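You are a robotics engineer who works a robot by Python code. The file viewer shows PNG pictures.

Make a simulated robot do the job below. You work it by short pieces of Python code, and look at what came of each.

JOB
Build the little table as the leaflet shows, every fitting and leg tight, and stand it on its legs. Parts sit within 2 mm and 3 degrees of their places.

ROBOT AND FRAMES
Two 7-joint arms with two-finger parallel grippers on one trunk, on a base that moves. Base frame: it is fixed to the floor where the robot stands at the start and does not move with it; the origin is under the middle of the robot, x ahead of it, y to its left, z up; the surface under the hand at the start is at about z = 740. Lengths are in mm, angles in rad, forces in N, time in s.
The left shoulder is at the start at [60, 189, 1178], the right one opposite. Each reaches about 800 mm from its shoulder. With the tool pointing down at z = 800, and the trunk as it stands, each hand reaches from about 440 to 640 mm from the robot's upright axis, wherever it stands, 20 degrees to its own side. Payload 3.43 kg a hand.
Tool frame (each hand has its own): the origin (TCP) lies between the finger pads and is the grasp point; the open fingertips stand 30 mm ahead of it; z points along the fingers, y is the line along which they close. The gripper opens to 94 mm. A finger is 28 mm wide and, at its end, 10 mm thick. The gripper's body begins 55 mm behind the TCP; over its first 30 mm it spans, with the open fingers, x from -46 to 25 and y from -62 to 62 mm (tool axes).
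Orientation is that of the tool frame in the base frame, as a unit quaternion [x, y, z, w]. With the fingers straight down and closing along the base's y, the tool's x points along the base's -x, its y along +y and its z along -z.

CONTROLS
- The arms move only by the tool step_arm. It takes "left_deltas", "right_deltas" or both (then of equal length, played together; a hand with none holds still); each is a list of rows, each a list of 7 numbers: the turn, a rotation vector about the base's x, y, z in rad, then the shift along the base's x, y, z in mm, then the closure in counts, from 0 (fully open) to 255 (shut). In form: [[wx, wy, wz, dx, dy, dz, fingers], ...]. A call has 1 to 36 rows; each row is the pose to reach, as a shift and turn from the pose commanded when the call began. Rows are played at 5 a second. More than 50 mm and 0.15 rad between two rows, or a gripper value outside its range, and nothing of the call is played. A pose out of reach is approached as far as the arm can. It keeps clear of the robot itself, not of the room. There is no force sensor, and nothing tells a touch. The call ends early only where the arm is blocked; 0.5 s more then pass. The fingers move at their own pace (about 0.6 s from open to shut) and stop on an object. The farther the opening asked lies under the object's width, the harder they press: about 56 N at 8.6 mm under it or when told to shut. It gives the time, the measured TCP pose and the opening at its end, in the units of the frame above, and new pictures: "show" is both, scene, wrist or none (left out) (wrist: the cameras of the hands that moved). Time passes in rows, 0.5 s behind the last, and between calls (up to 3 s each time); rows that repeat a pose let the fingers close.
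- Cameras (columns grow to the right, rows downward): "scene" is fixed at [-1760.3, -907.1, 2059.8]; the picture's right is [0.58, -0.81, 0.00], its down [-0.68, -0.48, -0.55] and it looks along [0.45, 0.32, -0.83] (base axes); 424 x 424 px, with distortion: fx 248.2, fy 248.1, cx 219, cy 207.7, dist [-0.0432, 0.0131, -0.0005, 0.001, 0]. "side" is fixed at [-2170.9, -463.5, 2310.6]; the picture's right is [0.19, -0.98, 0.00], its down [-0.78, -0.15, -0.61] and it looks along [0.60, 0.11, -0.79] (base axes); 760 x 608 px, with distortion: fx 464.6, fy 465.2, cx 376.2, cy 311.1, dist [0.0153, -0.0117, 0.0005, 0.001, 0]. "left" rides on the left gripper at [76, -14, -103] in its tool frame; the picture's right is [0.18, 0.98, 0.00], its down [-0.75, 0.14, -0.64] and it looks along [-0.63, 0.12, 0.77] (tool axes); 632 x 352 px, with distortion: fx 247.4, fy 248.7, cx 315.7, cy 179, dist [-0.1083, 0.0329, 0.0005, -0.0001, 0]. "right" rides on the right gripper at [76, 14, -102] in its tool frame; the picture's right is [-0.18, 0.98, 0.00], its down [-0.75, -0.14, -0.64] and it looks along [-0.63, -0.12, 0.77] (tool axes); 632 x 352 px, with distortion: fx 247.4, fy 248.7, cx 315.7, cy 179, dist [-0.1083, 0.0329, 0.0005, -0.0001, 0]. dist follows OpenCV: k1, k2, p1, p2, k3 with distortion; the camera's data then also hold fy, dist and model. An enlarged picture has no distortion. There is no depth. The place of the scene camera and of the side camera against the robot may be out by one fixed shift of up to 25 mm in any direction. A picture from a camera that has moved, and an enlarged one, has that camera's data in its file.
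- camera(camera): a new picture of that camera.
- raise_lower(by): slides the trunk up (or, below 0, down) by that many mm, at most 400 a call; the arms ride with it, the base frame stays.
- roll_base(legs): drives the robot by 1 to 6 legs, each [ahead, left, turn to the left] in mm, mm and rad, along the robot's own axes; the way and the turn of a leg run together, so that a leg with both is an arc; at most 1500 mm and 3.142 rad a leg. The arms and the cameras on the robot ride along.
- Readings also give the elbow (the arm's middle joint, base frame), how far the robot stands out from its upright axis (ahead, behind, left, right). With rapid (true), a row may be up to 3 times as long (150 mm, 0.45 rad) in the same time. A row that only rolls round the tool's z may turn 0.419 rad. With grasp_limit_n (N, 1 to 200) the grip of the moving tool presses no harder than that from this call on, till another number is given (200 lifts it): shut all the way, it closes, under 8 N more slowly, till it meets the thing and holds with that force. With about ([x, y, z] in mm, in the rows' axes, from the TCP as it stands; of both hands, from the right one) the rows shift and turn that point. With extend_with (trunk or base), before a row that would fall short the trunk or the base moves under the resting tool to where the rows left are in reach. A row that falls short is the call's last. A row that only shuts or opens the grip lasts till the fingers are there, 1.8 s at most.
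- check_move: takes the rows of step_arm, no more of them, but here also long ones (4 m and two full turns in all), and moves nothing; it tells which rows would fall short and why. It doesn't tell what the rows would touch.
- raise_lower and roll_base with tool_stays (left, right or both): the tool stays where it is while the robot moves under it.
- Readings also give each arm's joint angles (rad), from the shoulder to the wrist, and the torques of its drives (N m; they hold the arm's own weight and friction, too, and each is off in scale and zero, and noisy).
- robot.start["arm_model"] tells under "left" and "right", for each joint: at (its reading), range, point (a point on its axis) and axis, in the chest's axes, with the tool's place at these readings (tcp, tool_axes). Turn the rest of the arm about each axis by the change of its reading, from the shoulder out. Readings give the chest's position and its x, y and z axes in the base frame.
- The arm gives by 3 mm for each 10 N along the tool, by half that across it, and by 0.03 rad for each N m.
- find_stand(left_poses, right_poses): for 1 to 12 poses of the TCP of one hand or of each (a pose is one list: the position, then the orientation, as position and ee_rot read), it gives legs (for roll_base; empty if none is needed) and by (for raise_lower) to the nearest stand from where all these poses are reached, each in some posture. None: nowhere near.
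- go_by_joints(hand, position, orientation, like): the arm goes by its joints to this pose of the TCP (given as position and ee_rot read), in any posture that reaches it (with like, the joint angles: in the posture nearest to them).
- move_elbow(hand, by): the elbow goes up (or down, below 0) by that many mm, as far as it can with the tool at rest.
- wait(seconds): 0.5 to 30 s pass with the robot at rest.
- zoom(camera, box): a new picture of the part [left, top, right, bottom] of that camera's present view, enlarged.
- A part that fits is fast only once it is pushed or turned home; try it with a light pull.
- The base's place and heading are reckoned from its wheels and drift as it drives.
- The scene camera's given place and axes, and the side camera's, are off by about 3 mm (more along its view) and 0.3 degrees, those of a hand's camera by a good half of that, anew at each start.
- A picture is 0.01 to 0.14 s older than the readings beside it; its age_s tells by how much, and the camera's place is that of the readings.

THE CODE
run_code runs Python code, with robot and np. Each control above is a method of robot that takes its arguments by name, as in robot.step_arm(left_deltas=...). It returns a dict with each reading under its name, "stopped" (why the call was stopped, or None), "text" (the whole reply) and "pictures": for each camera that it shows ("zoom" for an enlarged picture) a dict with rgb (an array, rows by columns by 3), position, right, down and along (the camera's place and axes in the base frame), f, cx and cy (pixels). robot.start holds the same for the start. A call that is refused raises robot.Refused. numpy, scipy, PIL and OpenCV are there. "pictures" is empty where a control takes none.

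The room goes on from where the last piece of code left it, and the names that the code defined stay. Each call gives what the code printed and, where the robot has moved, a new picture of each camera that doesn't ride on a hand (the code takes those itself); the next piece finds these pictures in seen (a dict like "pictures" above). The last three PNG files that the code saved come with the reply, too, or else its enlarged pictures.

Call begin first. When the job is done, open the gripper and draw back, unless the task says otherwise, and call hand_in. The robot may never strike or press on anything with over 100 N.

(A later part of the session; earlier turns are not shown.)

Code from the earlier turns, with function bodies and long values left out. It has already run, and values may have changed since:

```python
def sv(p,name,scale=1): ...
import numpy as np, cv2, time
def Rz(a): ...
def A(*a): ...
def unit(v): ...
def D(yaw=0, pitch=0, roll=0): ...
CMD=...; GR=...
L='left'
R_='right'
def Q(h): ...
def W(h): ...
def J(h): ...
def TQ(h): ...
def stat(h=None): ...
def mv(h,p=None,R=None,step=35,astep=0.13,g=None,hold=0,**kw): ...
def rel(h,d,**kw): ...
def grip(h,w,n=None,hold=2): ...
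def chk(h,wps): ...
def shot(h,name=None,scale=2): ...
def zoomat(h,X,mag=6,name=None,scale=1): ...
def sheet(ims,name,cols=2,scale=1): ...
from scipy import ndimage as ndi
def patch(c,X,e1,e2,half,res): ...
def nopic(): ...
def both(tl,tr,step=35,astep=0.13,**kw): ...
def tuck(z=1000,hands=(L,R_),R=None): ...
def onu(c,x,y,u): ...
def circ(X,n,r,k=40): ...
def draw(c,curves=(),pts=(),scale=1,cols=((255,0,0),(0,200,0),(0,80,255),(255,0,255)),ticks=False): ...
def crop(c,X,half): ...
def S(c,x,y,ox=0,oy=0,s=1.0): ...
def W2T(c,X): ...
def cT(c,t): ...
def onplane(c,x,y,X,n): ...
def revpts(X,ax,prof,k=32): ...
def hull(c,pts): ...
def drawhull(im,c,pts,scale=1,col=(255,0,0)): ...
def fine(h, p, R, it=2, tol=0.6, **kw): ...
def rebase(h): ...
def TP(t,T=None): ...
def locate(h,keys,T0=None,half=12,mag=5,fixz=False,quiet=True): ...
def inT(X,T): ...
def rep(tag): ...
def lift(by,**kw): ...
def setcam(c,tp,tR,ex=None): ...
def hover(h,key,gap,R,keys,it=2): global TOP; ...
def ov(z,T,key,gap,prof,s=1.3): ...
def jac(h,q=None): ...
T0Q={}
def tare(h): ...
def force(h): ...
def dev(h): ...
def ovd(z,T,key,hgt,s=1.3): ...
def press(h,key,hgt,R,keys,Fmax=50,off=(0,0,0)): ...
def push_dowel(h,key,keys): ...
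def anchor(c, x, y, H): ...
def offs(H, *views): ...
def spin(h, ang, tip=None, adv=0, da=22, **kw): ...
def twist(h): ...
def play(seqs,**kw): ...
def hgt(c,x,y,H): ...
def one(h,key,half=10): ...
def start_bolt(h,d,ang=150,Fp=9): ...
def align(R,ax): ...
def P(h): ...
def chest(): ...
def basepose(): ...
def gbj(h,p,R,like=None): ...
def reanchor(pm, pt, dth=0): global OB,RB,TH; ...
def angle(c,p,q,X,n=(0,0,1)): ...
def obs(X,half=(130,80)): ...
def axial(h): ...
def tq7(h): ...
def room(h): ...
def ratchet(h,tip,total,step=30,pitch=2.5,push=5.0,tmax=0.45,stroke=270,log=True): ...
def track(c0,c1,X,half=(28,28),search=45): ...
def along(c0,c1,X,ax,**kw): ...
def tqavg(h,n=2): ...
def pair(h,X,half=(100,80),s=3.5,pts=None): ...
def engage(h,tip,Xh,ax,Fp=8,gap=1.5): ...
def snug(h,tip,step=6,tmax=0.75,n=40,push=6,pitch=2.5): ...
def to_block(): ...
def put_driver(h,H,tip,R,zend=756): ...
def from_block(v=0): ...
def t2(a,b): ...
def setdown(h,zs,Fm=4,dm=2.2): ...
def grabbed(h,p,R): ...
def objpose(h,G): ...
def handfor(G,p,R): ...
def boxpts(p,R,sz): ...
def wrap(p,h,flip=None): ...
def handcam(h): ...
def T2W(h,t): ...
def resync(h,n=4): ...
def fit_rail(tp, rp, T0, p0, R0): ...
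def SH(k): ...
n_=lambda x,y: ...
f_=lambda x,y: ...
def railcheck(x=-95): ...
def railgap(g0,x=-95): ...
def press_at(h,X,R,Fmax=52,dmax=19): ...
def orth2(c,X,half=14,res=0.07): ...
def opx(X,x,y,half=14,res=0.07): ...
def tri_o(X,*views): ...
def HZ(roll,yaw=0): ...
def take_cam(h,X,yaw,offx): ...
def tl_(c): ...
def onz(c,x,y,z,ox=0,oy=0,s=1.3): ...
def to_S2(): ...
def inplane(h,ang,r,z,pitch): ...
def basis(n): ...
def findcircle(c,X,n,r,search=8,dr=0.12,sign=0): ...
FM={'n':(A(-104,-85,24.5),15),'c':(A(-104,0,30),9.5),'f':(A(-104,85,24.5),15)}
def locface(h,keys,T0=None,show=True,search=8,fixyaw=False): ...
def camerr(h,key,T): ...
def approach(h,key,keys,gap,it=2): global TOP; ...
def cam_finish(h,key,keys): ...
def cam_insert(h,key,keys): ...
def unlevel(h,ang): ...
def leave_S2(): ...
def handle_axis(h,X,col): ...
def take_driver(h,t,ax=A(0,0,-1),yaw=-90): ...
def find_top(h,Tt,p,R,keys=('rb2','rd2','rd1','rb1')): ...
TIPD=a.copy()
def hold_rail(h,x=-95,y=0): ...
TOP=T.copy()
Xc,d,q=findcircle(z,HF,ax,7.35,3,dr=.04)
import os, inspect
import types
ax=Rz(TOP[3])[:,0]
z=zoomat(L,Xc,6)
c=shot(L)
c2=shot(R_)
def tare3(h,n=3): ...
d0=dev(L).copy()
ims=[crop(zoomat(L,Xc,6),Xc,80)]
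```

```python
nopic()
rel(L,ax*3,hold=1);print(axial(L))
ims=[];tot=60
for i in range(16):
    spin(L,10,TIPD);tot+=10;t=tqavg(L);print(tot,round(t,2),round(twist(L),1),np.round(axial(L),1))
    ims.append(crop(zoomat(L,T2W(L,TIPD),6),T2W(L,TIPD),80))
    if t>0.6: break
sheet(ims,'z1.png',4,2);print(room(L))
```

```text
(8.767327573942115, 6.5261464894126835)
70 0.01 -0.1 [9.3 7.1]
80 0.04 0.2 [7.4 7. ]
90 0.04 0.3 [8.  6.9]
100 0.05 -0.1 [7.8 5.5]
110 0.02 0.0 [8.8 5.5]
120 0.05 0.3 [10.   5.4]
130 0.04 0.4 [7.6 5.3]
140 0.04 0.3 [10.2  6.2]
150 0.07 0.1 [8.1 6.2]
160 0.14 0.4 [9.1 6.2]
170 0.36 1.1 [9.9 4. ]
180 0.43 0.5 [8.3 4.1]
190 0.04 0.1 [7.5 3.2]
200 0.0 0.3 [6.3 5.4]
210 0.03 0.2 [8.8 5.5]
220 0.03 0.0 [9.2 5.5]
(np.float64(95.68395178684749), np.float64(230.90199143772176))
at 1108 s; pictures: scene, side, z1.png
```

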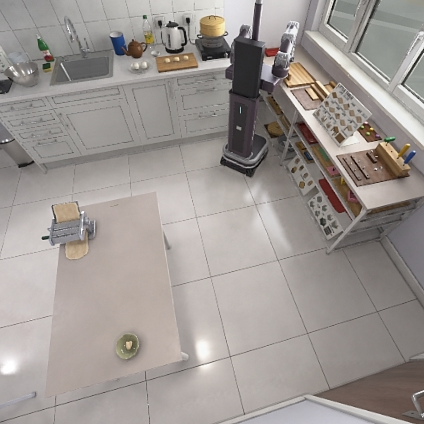

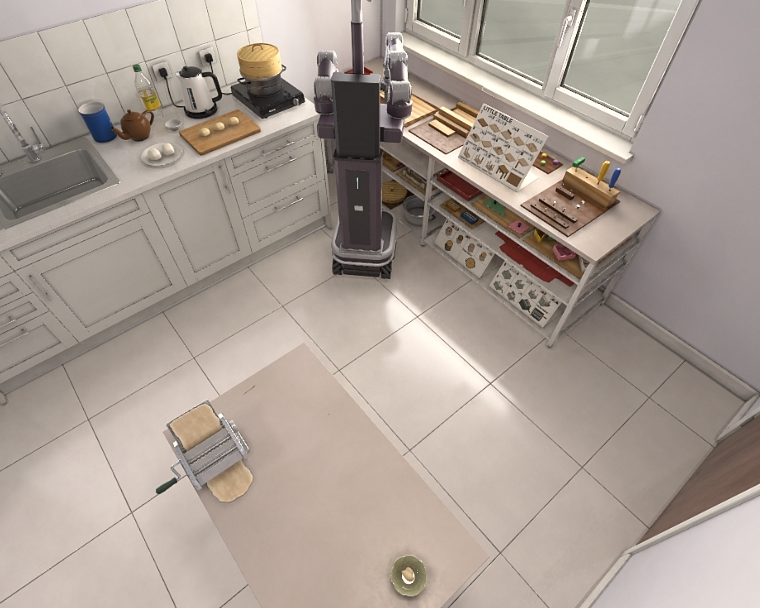

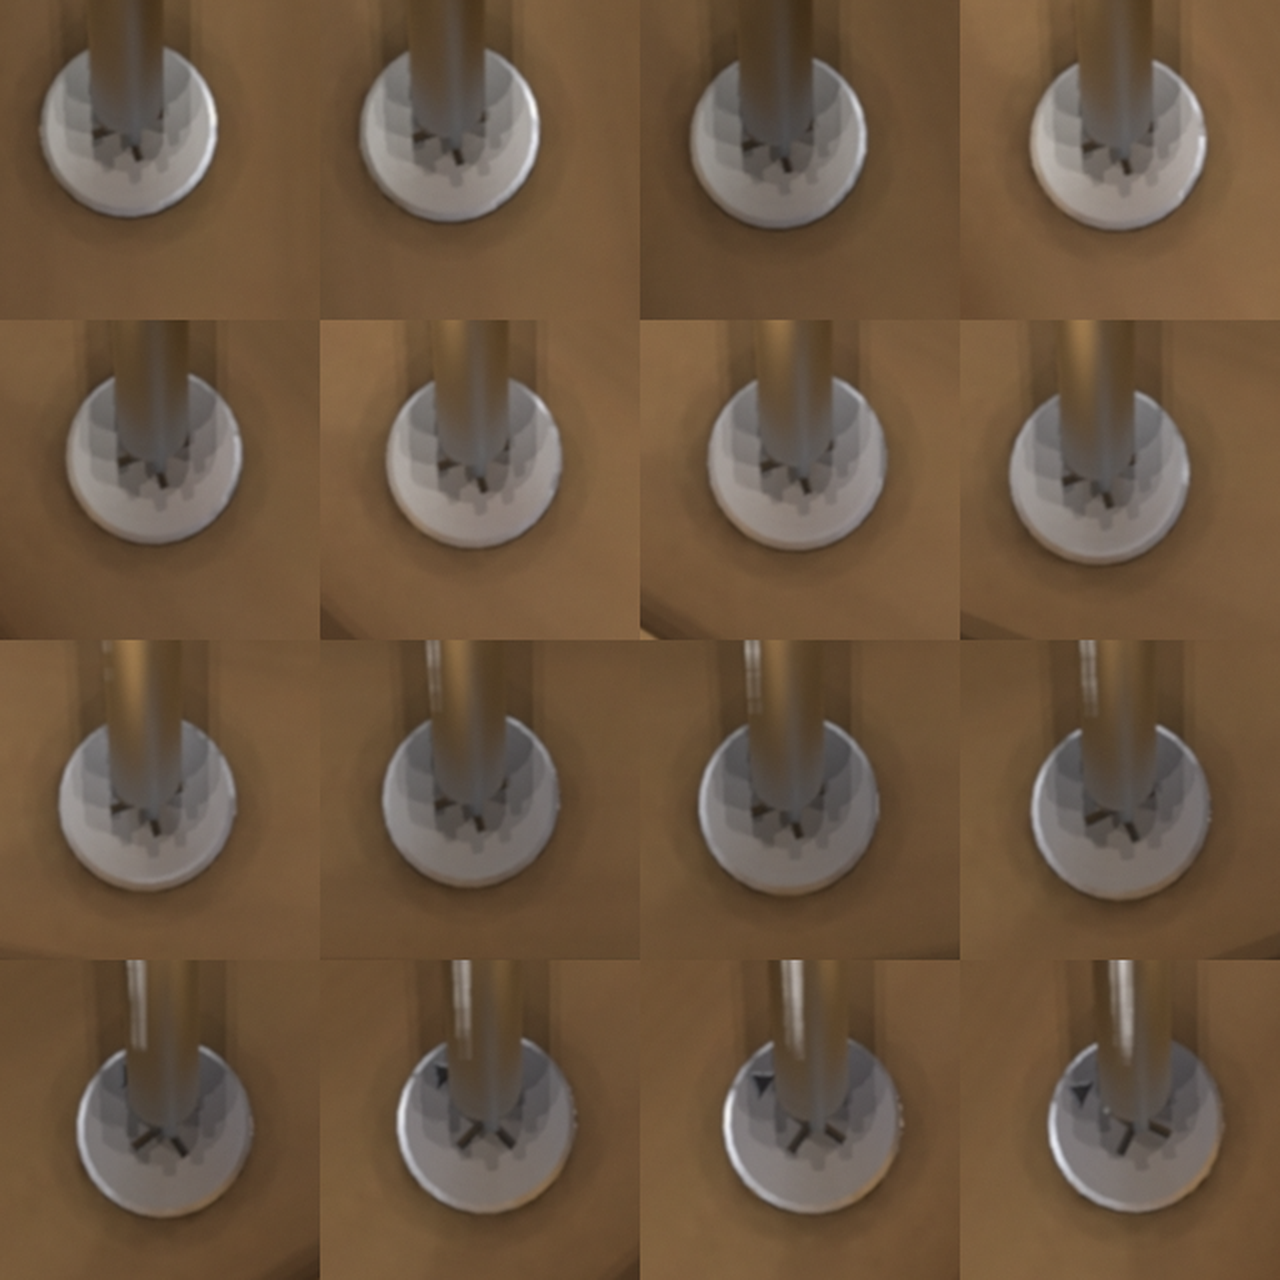

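```python
nopic()
rel(L,-ax*14,step=5,hold=1)
grip(R_,44,hold=3); rel(R_,(0,0,30),hold=1)
Rg=D(90+TOP[3]); mv(R_,TP((-95,62,100)),Rg,hold=1); mv(R_,TP((-95,62,70)),Rg,step=15,hold=2); tare(R_); print(grip(R_,0,hold=5),dev(R_),force(R_))
spin(L,-190,TIPD); print(room(L))
z=zoomat(L,Xc,6); Xn,d,q=findcircle(z,Xc,ax,7.4,4,dr=0.06); print(Xn-Xc,d,q,T2W(L,TIPD)-Xn)
sheet([draw(crop(z,Xn,(158,88)),[circ(Xn,ax,7.4)],[T2W(L,TIPD)],scale=4),],'z1.png',1)
```

```text
17.4 [-0.4   0.43 -1.94] [-0.35  2.56 -1.44]
(np.float64(278.400192654067), np.float64(48.18575057050224))
[-0.02  1.15 -2.3 ] 14.920874824364354 0.8303317559531849 [-3.48 -1.58  1.88]
at 1120 s; pictures: scene, side, z1.png
```

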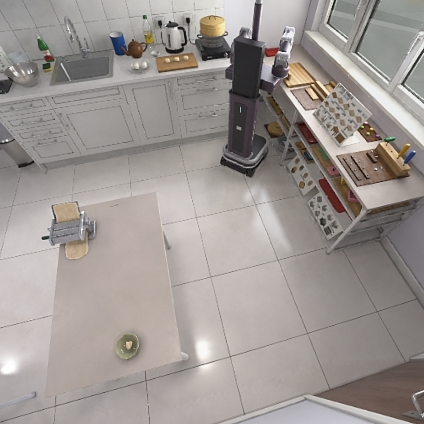

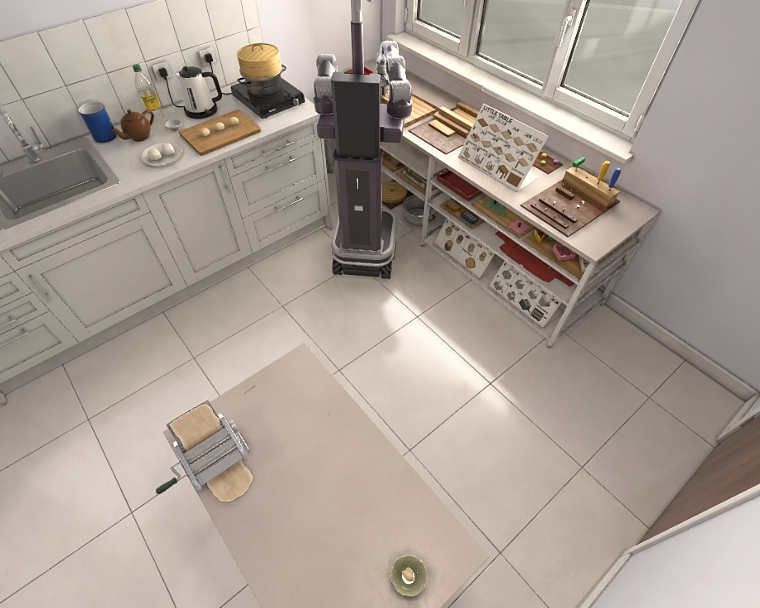

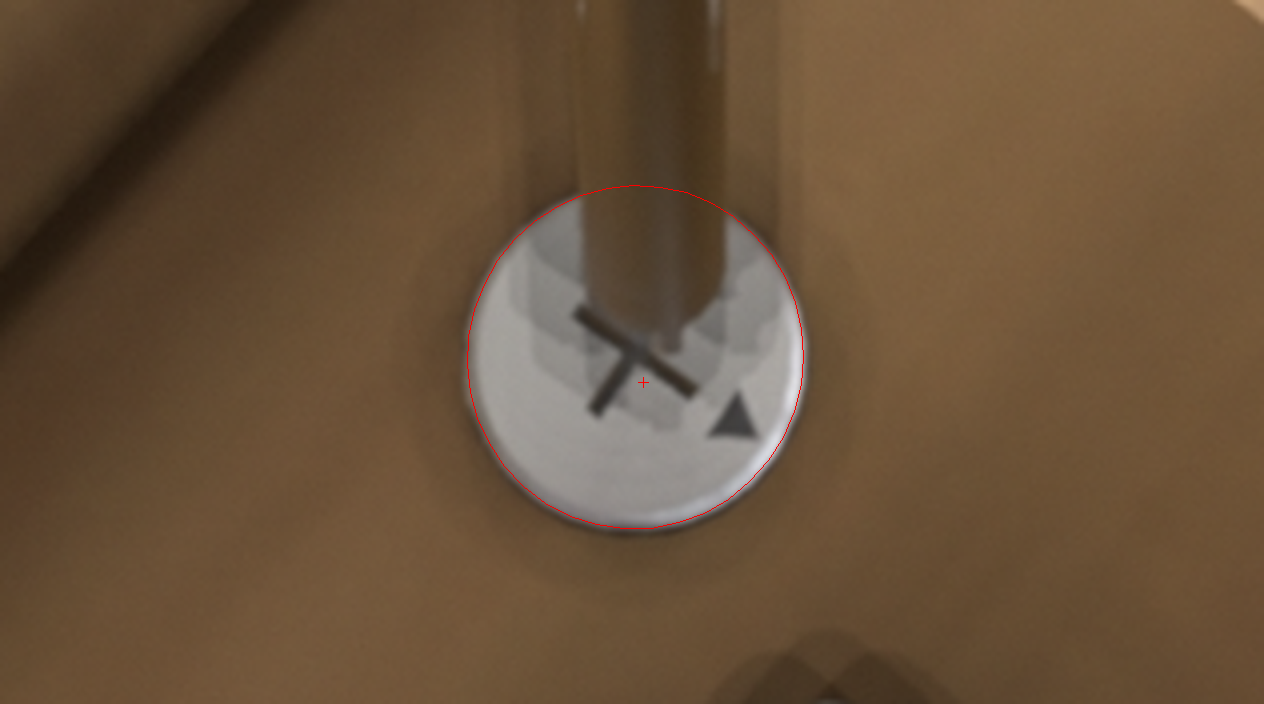

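```python
nopic()
cc=crop(z,Xn,(158,88))
print(onz(cc,664,348,136.5,s=4), onz(cc,643,382,136.5,s=4), W2T(z,Xn), TIPD)
# the shaft direction from its two edges
c0=shot(L); zz=zoomat(L,T2W(L,(0,0,90)),3)
t=tl_(zz)
im=draw(t,[np.array([A(TIPD[0]*s/136.5,TIPD[1]*s/136.5,s) for s in np.linspace(0,136.5,10)])],[TIPD],scale=2)
sv(dict(rgb=im),'z1.png'); print(W(L))
```

```text
[ -0.68  -0.23 136.5 ] [  0.88   0.39 136.5 ] [ -2.67   1.5  144.09] [ -1.59   0.32 136.5 ]
26.3
at 1120 s; pictures: z1.png
```

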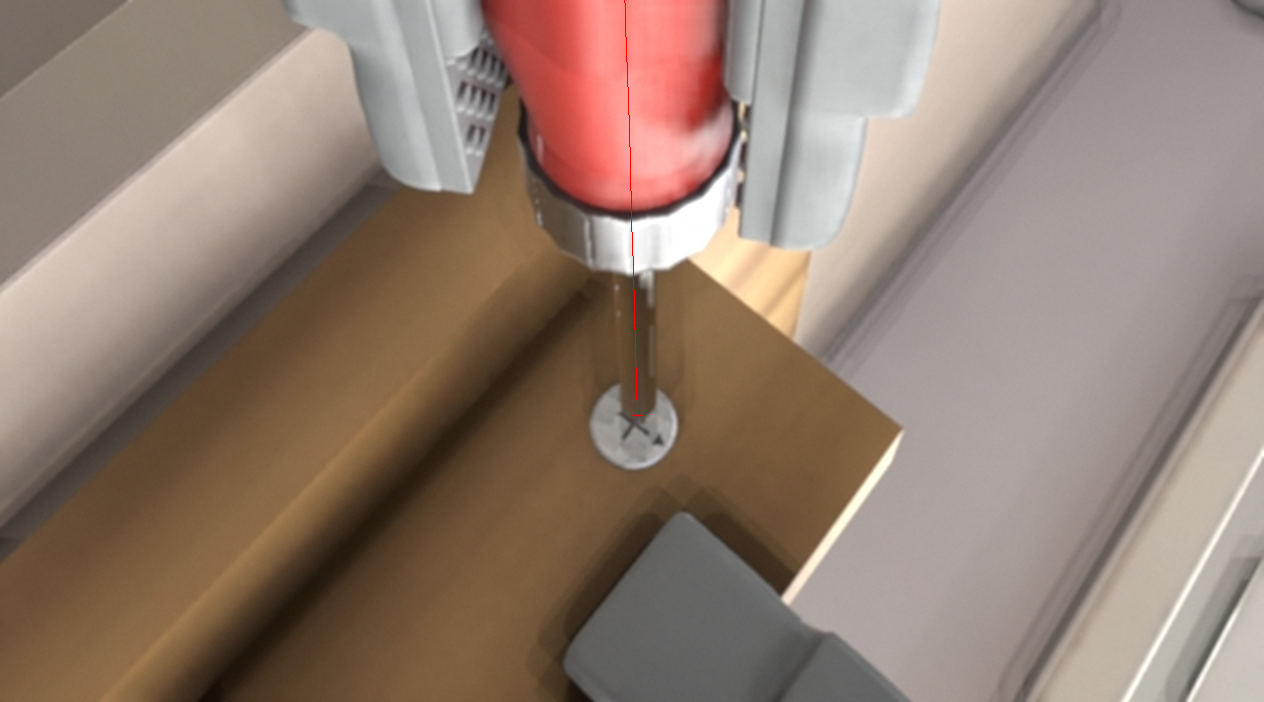

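```python
nopic()
print(dev(L)); resync(L)
z=zoomat(L,T2W(L,TIPD),6);t=crop(tl_(z),TIPD,(158,88))
dirn=unit(TIPD-A(0,0,0))
im=draw(t,[circ(TIPD-dirn*5,dirn,3.0),circ(TIPD,dirn,0.8)],[TIPD],scale=4,cols=((255,0,0),(0,255,0)))
sv(dict(rgb=im),'z1.png')
Xn,d,q=findcircle(z,Xc,ax,7.4,5,dr=0.06);print(Xn-Xc,d,q,W2T(z,Xn))
```

```text
[-4.1   1.11 -0.48]
resync left [-2.74  0.65 -1.26] [ 0.09  0.19 -0.1 ]
[-0.01  0.75 -2.42] 14.85035750723098 0.8256763771652776 [ -2.41   0.9  142.73]
at 1123 s; pictures: scene, side, z1.png
```

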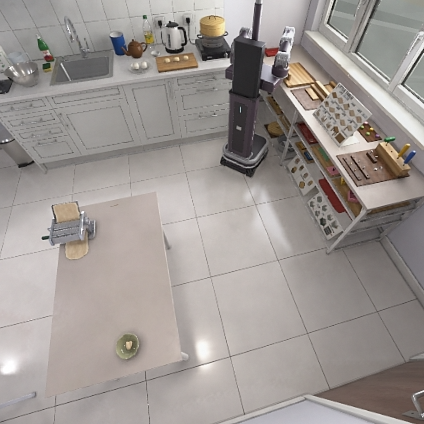

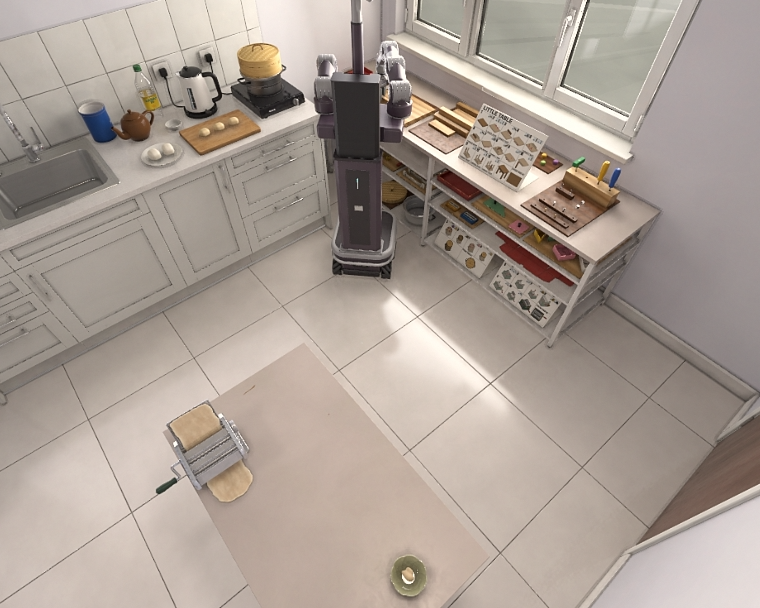

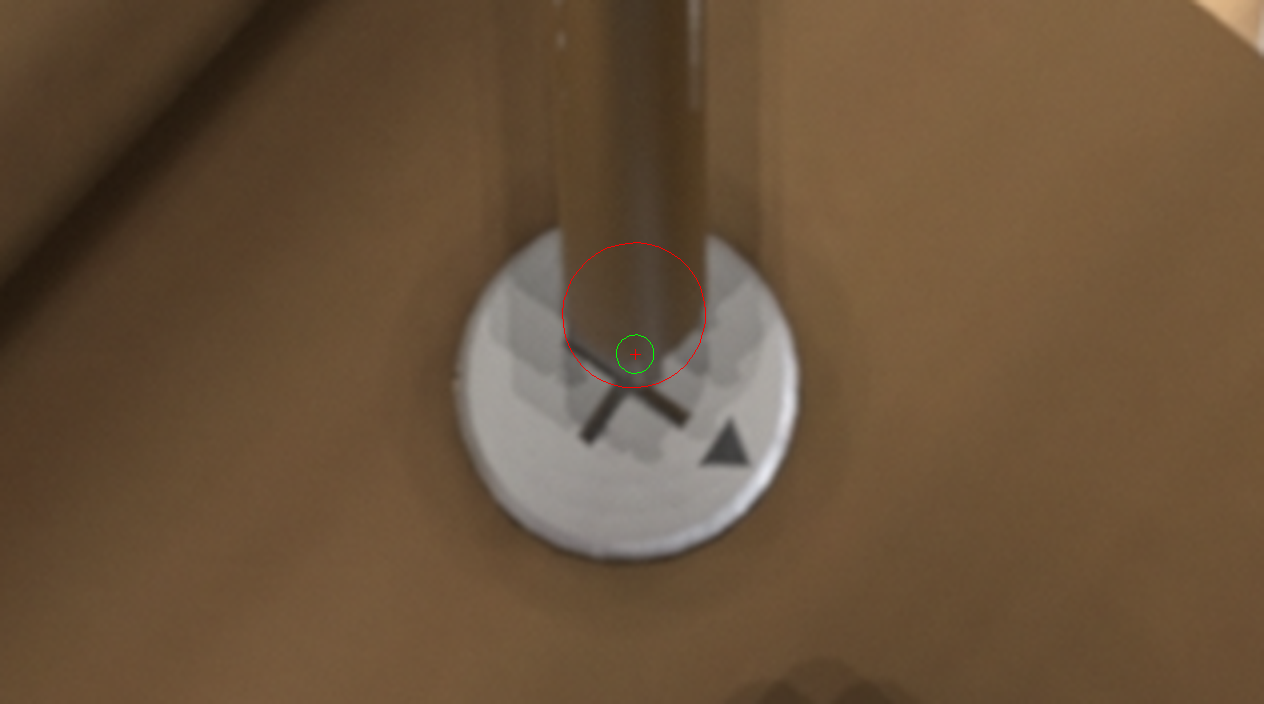

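```python
nopic()
def aim_cam(h,X,tip,gap=3,r=7.4,it=3,search=4):
    ax=Rz(TOP[3])[:,0]
    for i in range(it):
        z=zoomat(h,X,6);X,d,q=findcircle(z,X,ax,r,search,dr=0.06);t=W2T(z,X)-tip;e=CMD[h][1]@(t-A(0,0,gap));print('aim',t,round(d,2),round(q,2))
        if np.hypot(t[0],t[1])<0.35 and abs(t[2]-gap)<1: break
        rel(h,e,step=5,hold=2)
    return X
def push_to(h,F,n=14,st=1.5):
    for i in range(n):
        a=axial(h)
        if a[0]>F or a[1]>F*0.62+2: break
        rel(h,CMD[h][1][:,2]*st,hold=1,dev=25)
    print('push',np.round(axial(h),1))
Xn=aim_cam(L,Xn,TIPD); tare3(L)
push_to(L,18)
ims=[crop(zoomat(L,T2W(L,TIPD),6),cT(dict(tp=P(L),tR=Q(L)),TIPD),80)]
tot=0
for i in range(22):
    spin(L,5,TIPD,dev=25);tot+=5;t=tqavg(L) if False else tq7(L);print(tot,round(t,2),round(twist(L),1),np.round(axial(L),1))
    if i%2 or t>0.25: ims.append(crop(zoomat(L,Xn,6),Xn,80))
    if t>0.72: break
sheet(ims[-12:],'z1.png',4,2);print(room(L))
```

```text
aim [-0.85  0.61  6.23] 14.86 0.83
aim [-0.19 -0.35  3.  ] 14.86 0.83
aim [-0.16 -0.42  3.  ] 14.85 0.83
push [18.9  8. ]
5 0.0 0.4 [15.8  7.8]
10 0.04 0.6 [16.1  7.6]
15 0.01 0.8 [16.4  7.5]
20 0.01 0.5 [17.5  8.6]
25 0.01 0.6 [15.4  8.6]
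30 0.03 0.5 [16.8  8.6]
35 0.0 0.5 [12.9  6.5]
40 0.0 0.7 [11.7  4.7]
45 0.87 1.3 [14.4  4.6]
(np.float64(236.9180482865954), np.float64(89.66789493797384))
at 1138 s; pictures: scene, side, z1.png
```

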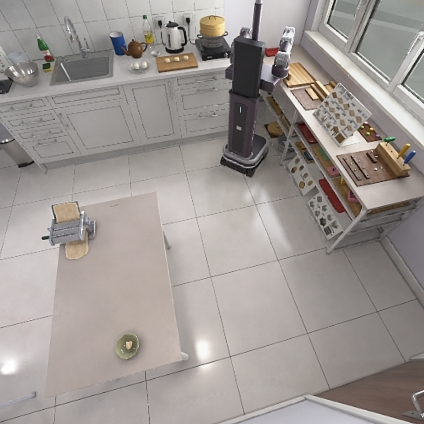

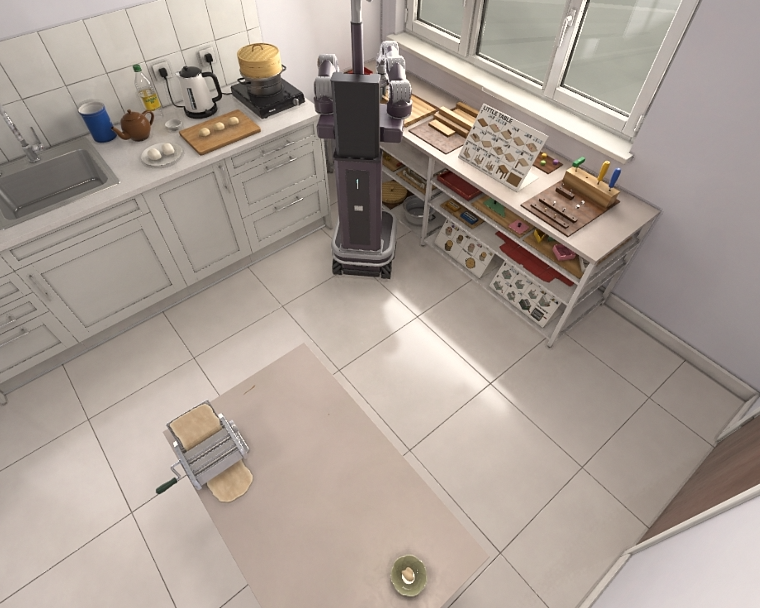

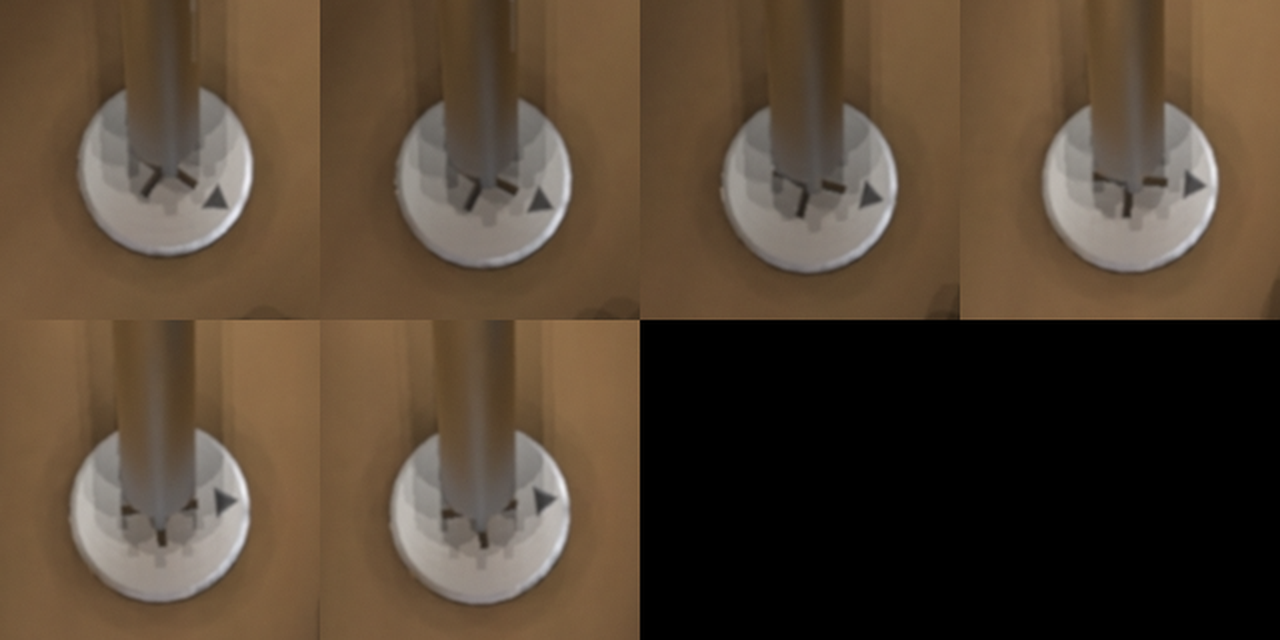

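```python
nopic()
def camangle(h,X,search=3,keep=None):
    ax=Rz(TOP[3])[:,0];z=zoomat(h,X,6);Xc,d,q=findcircle(z,X,ax,7.4,search,dr=0.06)
    e1=np.cross(ax,[0,0,1.]);e2=A(0,0,-1)   # picture as seen from outside: right, down
    im,ok,s=patch(z,Xc,e1,e2,9,0.05);g=cv2.GaussianBlur(im.astype(np.float32).mean(2),(0,0),2)
    th=np.radians(np.arange(0,360,0.5));f=lambda r,t: ndi.map_coordinates(g,[(-r*np.cos(t)+9)/.05,(r*np.sin(t)+9)/.05],order=1)
    pr=np.mean([f(r,th) for r in (4.8,5.2,5.6)],0);sd=np.mean([f(r,th+dd) for r in (4.8,5.2,5.6) for dd in (-.36,.36)],0)
    gr=im.astype(float);sat=np.mean([ndi.map_coordinates(gr[...,0]-gr[...,2],[(-r*np.cos(th)+9)/.05,(r*np.sin(th)+9)/.05],order=1) for r in (4.8,5.6)],0)
    sc=ndi.gaussian_filter1d((sd-pr)/sd-np.clip(sat-12,0,None)/40,8,mode='wrap');a=np.degrees(th[sc.argmax()])
    if keep is not None: keep.append(im)
    return round((a+180)%360-180,1),round(float(sc.max()),2)   # clockwise from straight up
ims=[]
print(camangle(L,Xn,keep=ims),tqavg(L,3),twist(L),axial(L))
push_to(L,21)
for i in range(3):
    spin(L,1.5,TIPD,dev=25);t=tqavg(L,3);print(round(t,2),round(twist(L),1),np.round(axial(L),1),camangle(L,Xn,keep=ims))
    if t>1.0: break
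sheet(ims,'z1.png',4)
```

```text
(np.float64(-5.5), 0.48) 0.7366666666666667 1.259900384690499 (14.308238605158714, 4.592916352657465)
push [21.4  9.8]
0.93 1.8 [21.1  9.2] (np.float64(-5.0), 0.47)
1.06 2.1 [21.4  8.9] (np.float64(-3.5), 0.47)
at 1143 s; pictures: scene, side, z1.png
```

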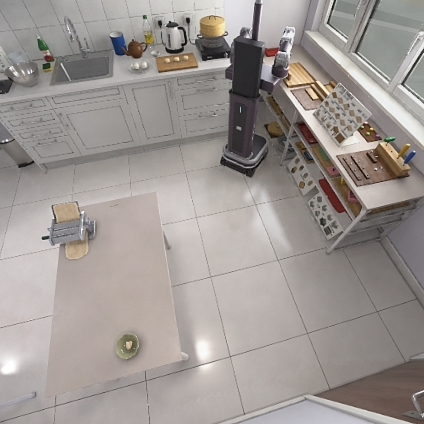

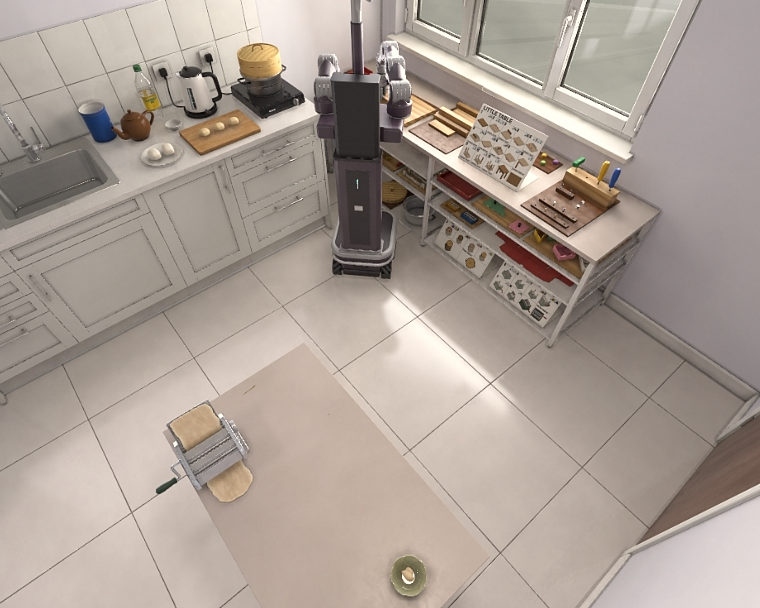

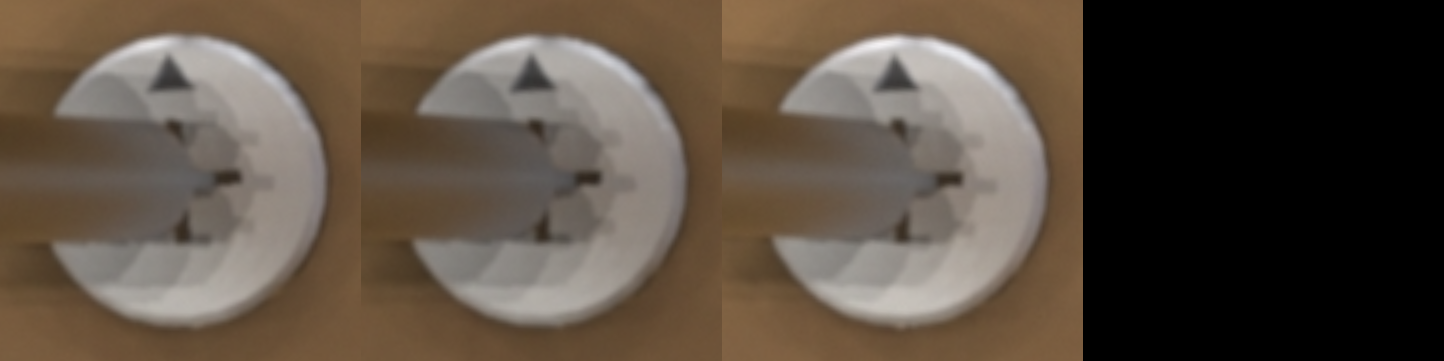

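```python
nopic()
ims=[]
spin(L,2,TIPD,dev=25);t=tqavg(L,3);print(round(t,2),round(twist(L),1),np.round(axial(L),1),camangle(L,Xn,keep=ims))
spin(L,-6,TIPD,dev=25);print(tqavg(L))
rel(L,-ax*30,step=6,hold=2,dev=25);print(dev(L),camangle(L,Xn,keep=ims))
rel(L,-ax*15,step=10,hold=1)
grip(R_,44,hold=3); rel(R_,(0,0,30),hold=1)
Rg=D(90+TOP[3]); mv(R_,TP((-95,-62,100)),Rg,hold=1); mv(R_,TP((-95,-62,70)),Rg,step=15,hold=2); tare(R_); print(grip(R_,0,hold=5),dev(R_),force(R_))
sheet(ims,'z1.png',4)
print(chk(L,[(TP(FM['n'][0])-ax*30-HZ(-150,TOP[3])@TIPD,HZ(-150,TOP[3]))]))
stat()
```

```text
1.12 2.2 [19.4  8.7] (np.float64(-1.5), 0.46)
0.020000000000000004
[ 0.81 -0.2   1.46] (np.float64(-3.5), 0.51)
17.4 [-1.13 -0.32  0.36] [ 2.64  3.6  -0.7 ]
every row is in reach
left p [281.76 441.49 795.7 ] err [-1.04 -0.35  0.46] rerr [-0.39 -0.06 -0.06] w 26.3 q [ 0.17  1.22  0.88  1.16 -0.95 -1.64  1.23]
right p [457.07 298.11 841.8 ] err [-1.13 -0.32  0.36] rerr [ 0.26  0.02 -0.53] w 17.4 q [-0.13  0.81  0.36  1.46  0.01  0.51 -0.67]
base [11.64 44.68  0.79] chest z 1125.1 t 1153.1
at 1153 s; pictures: scene, side, z1.png
```

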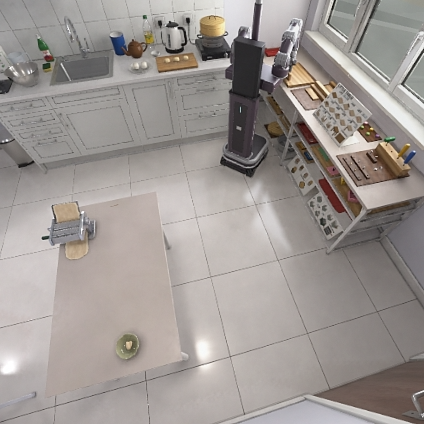

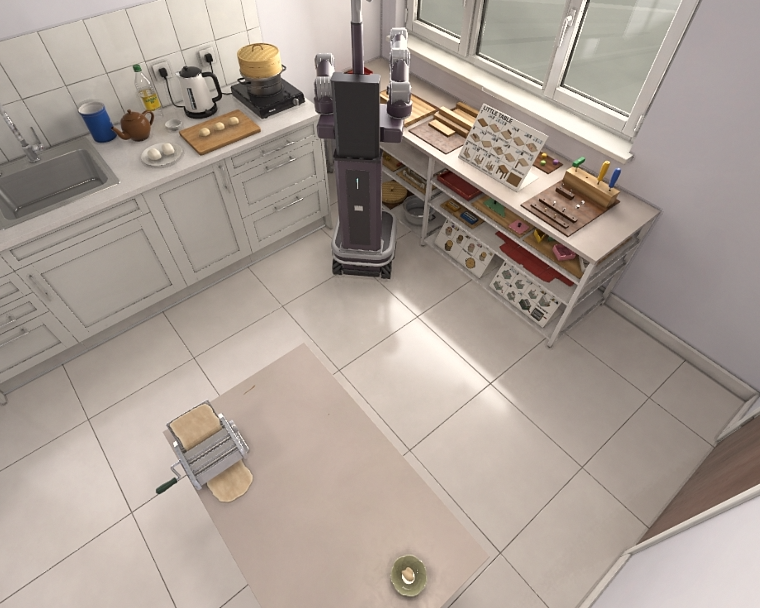

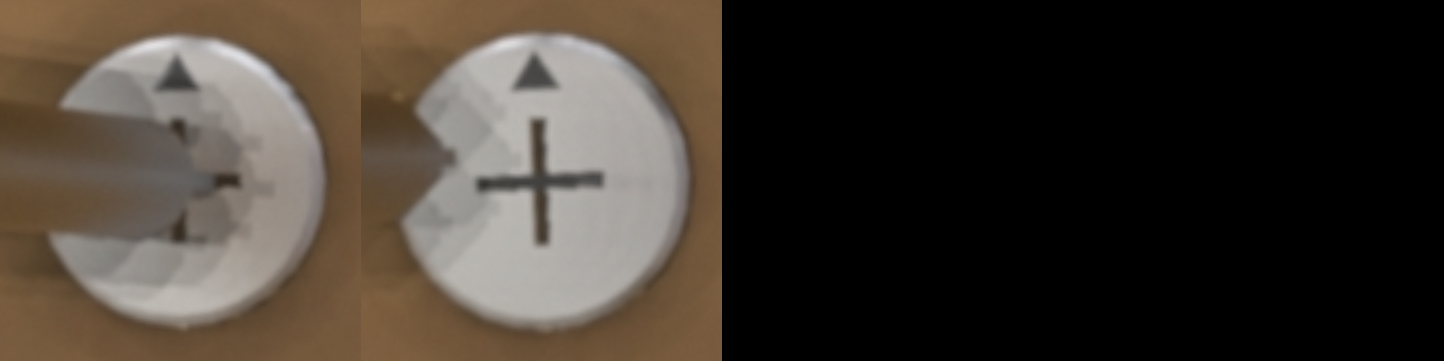

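```python
nopic()
Rn=HZ(-150,TOP[3]); Xn=TP(FM['n'][0])+A(-1,0,-1)
spin(L,-60,TIPD)
mv(L,Xn-ax*30-Rn@TIPD,Rn,hold=1); mv(L,Xn-ax*10-Rn@TIPD,Rn,step=8,hold=2); print(room(L),dev(L))
ims=[];print(camangle(L,Xn,search=5,keep=ims))
Xn=aim_cam(L,Xn,TIPD,gap=4,search=5); 
z=zoomat(L,Xn,6);t=crop(tl_(z),TIPD,(158,88))
sv(dict(rgb=draw(t,[circ(TIPD-dirn*5,dirn,3.0),circ(TIPD,dirn,0.8)],[TIPD],scale=3,cols=((255,0,0),(0,255,0)))),'z2.png');sheet(ims,'z1.png',1)
print(inT(Xn,TOP))
```

```text
(np.float64(307.62104020573895), np.float64(18.964903018830245)) [0.43 0.57 0.03]
(np.float64(168.0), 0.46)
aim [1.63 2.11 9.99] 14.75 0.74
aim [-0.5  -0.73  4.02] 14.79 0.73
aim [-0.7  -0.22  4.  ] 14.87 0.74
[-105.9   -85.49   23.07]
at 1160 s; pictures: scene, side, z2.png, z1.png
```

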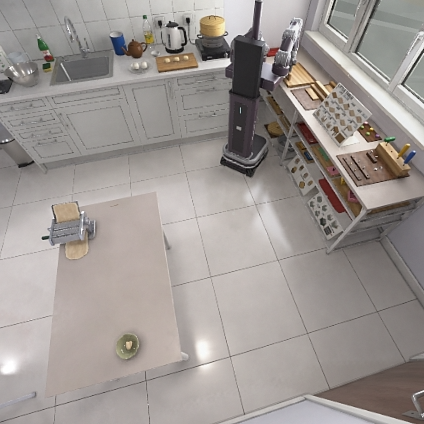

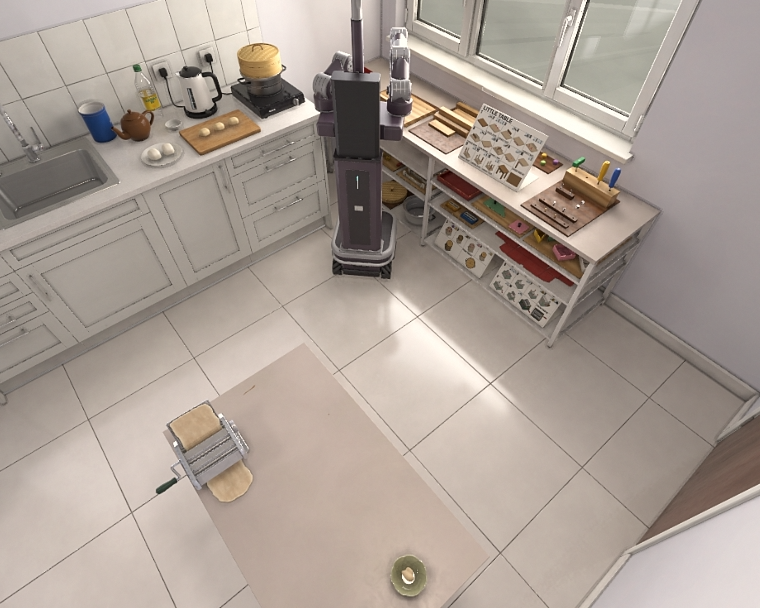

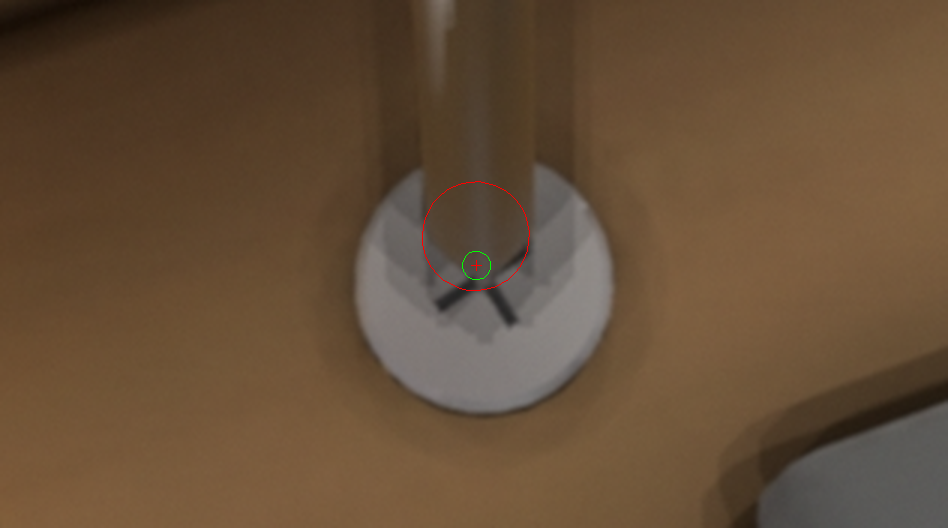

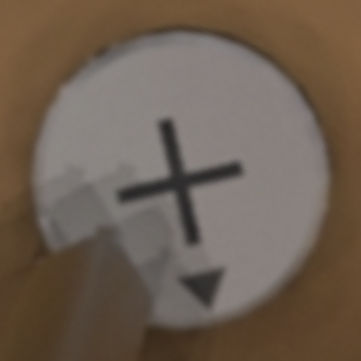

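```python
nopic()
def turn_cam(h,X,tip):
    tare3(h);push_to(h,16);tot=0;out=[];ims=[]
    while tot<290:
        spin(h,10,tip,dev=25);tot+=10;t=tq7(h);a=axial(h);out.append('%d:%.2f/%.0fN'%(tot,t,a[0]))
        if a[0]<13 and a[1]<10: rel(h,CMD[h][1][:,2]*1.5,dev=25)
        if t>0.22 and tot>140: break
        if t>0.5: print('early torque');break
    print(' '.join(out));print(camangle(h,X,keep=ims))
    if tot>140:
        push_to(h,20)
        for i in range(14):
            if room(h)[0]<6: spin(h,-90,tip,dev=25)
            spin(h,2.5,tip,dev=25);t=tqavg(h,2);an=camangle(h,X,keep=ims);print(round(t,2),round(twist(h),1),np.round(axial(h),1),an)
            if t>1.06: break
    sheet(ims[-8:],'z1.png',4)
turn_cam(L,Xn,TIPD)
```

```text
push [17.3  8.6]
10:0.02/18N 20:0.04/18N 30:0.02/19N 40:0.05/17N 50:0.01/14N 60:0.05/12N 70:0.01/16N 80:0.01/16N 90:0.02/15N 100:0.01/15N 110:0.00/14N 120:0.01/16N 130:0.03/16N 140:0.03/17N 150:0.03/14N 160:0.06/16N 170:0.06/16N 180:0.09/16N 190:0.09/16N 200:0.05/14N 210:0.03/17N 220:0.08/15N 230:0.06/17N 240:0.09/15N 250:0.37/16N
(np.float64(-7.5), 0.43)
push [20.7  8.9]
0.58 1.0 [21.2  8.9] (np.float64(-5.0), 0.43)
0.7 1.7 [21.4  8.9] (np.float64(-3.0), 0.43)
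0.96 1.8 [21.1  8.8] (np.float64(-0.5), 0.45)
0.57 1.3 [19.7  8.1] (np.float64(1.5), 0.43)
0.78 1.3 [21.2  8.8] (np.float64(1.5), 0.44)
0.49 1.8 [20.1  8.8] (np.float64(2.0), 0.43)
0.71 1.2 [22.   7.5] (np.float64(1.5), 0.43)
0.39 1.2 [15.4  8.8] (np.float64(1.5), 0.44)
0.74 1.3 [19.4  7.4] (np.float64(11.5), 0.45)
0.61 1.7 [19.   6.6] (np.float64(12.5), 0.46)
0.35 0.9 [29.5  6.9] (np.float64(11.0), 0.44)
0.65 0.6 [21.3  6.8] (np.float64(11.0), 0.45)
0.04 0.2 [19.6  6.7] (np.float64(10.5), 0.45)
0.04 0.6 [19.9  6.7] (np.float64(10.5), 0.45)
at 1203 s; pictures: scene, side, z1.png
```

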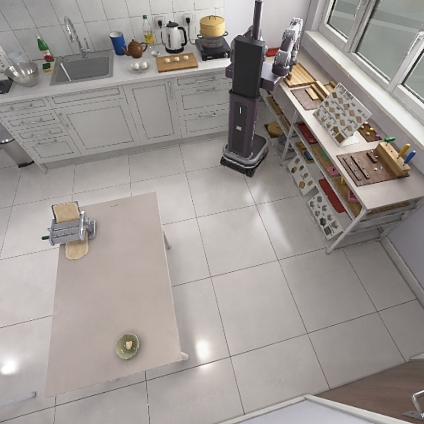

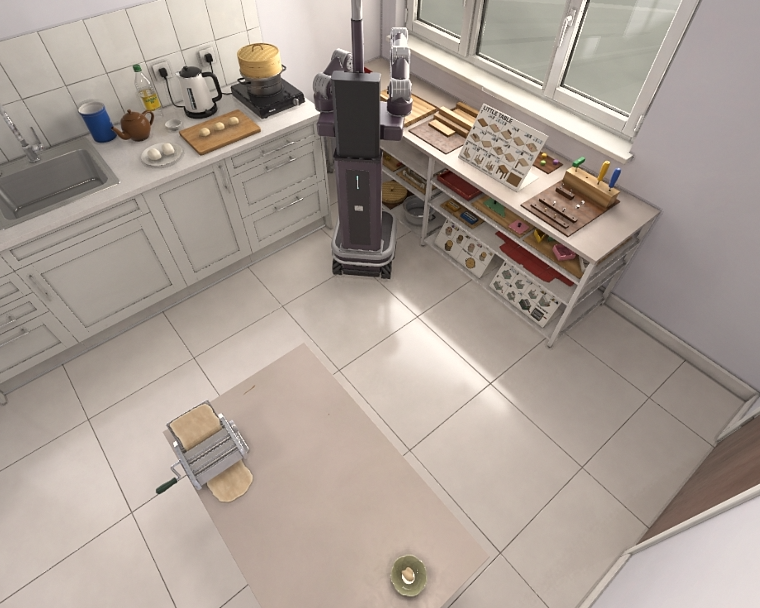

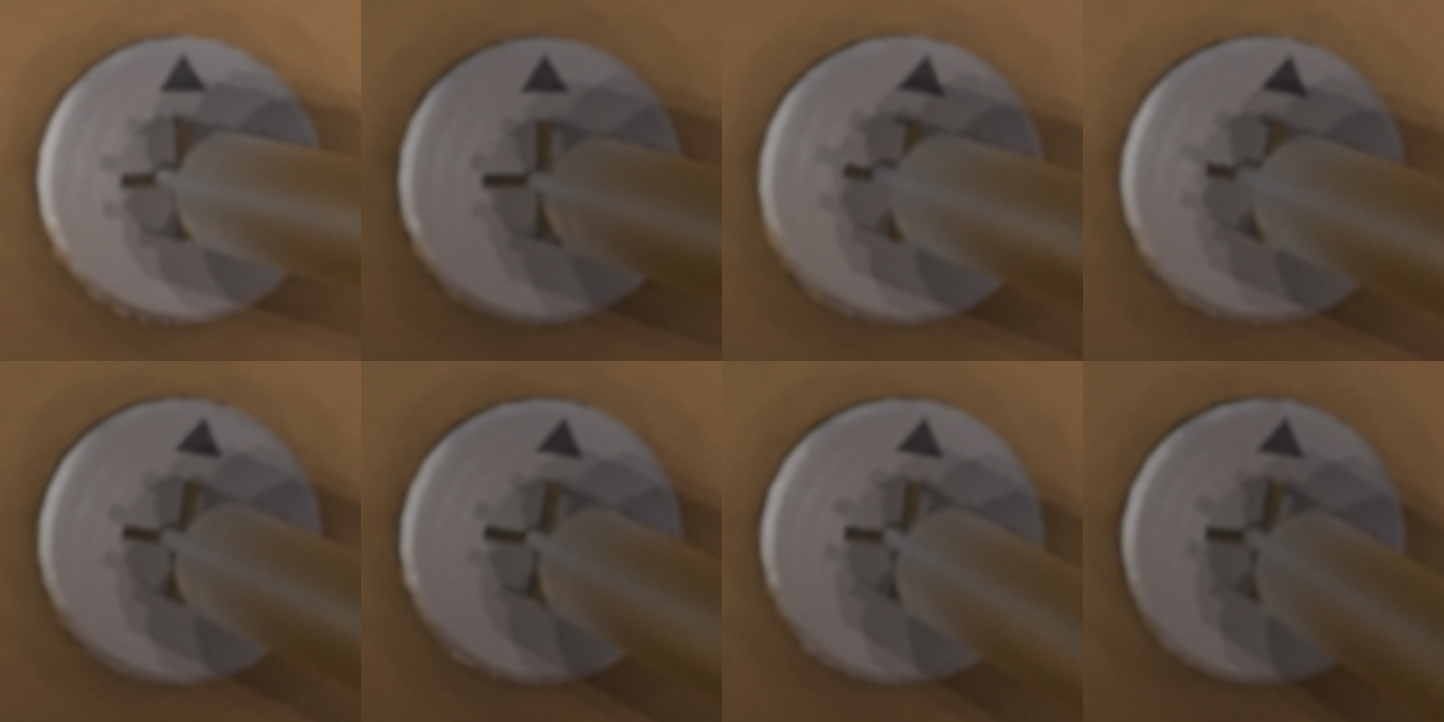

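```python
nopic()
rel(L,-ax*16,step=5,hold=1,dev=25); spin(L,-170,TIPD); print(room(L),dev(L))
Xn=aim_cam(L,Xn,TIPD,gap=3); tare3(L); push_to(L,20); ims=[];out=[]
print(camangle(L,Xn,keep=ims))
for i in range(45):
    spin(L,2.5,TIPD,dev=25);t=tq7(L);a=axial(L);out.append('%.1f:%.2f/%.0f'%(2.5*(i+1),t,a[0]))
    if a[0]<16 and a[1]<11: rel(L,ax*1.5,dev=25)
    if t>0.45: break
print(' '.join(out));print(tqavg(L,3),twist(L),camangle(L,Xn,keep=ims))
sheet(ims,'z1.png',4)
```

```text
(np.float64(194.00350943129675), np.float64(132.5824337932725)) [-0.19  0.44  1.69]
aim [ 0.36  1.15 -1.01] 14.68 0.68
aim [0.41 0.19 3.  ] 14.65 0.65
aim [0.14 0.31 3.  ] 14.64 0.66
push [22.5  9.7]
(np.float64(7.0), 0.52)
2.5:0.07/21 5.0:0.07/21 7.5:0.07/20 10.0:0.08/21 12.5:0.05/21 15.0:0.07/20 17.5:0.07/20 20.0:0.07/20 22.5:0.07/20 25.0:0.09/20 27.5:0.08/20 30.0:0.07/19 32.5:0.05/18 35.0:0.09/18 37.5:0.02/18 40.0:0.08/18 42.5:0.08/17 45.0:0.09/18 47.5:0.07/18 50.0:0.12/18 52.5:0.04/15 55.0:0.07/20 57.5:0.11/21 60.0:0.09/21 62.5:0.08/20 65.0:0.07/20 67.5:0.09/20 70.0:0.08/20 72.5:0.10/18 75.0:0.08/18 77.5:0.10/18 80.0:0.08/18 82.5:0.12/21 85.0:0.12/20 87.5:0.04/21 90.0:0.10/21 92.5:0.12/20 95.0:0.06/21 97.5:0.09/21 100.0:0.11/18 102.5:0.09/18 105.0:0.12/18 107.5:0.12/17 110.0:0.09/18 112.5:0.06/18
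0.06 0.5640676696062187 (np.float64(10.0), 0.44)
at 1246 s; pictures: scene, side, z1.png
```

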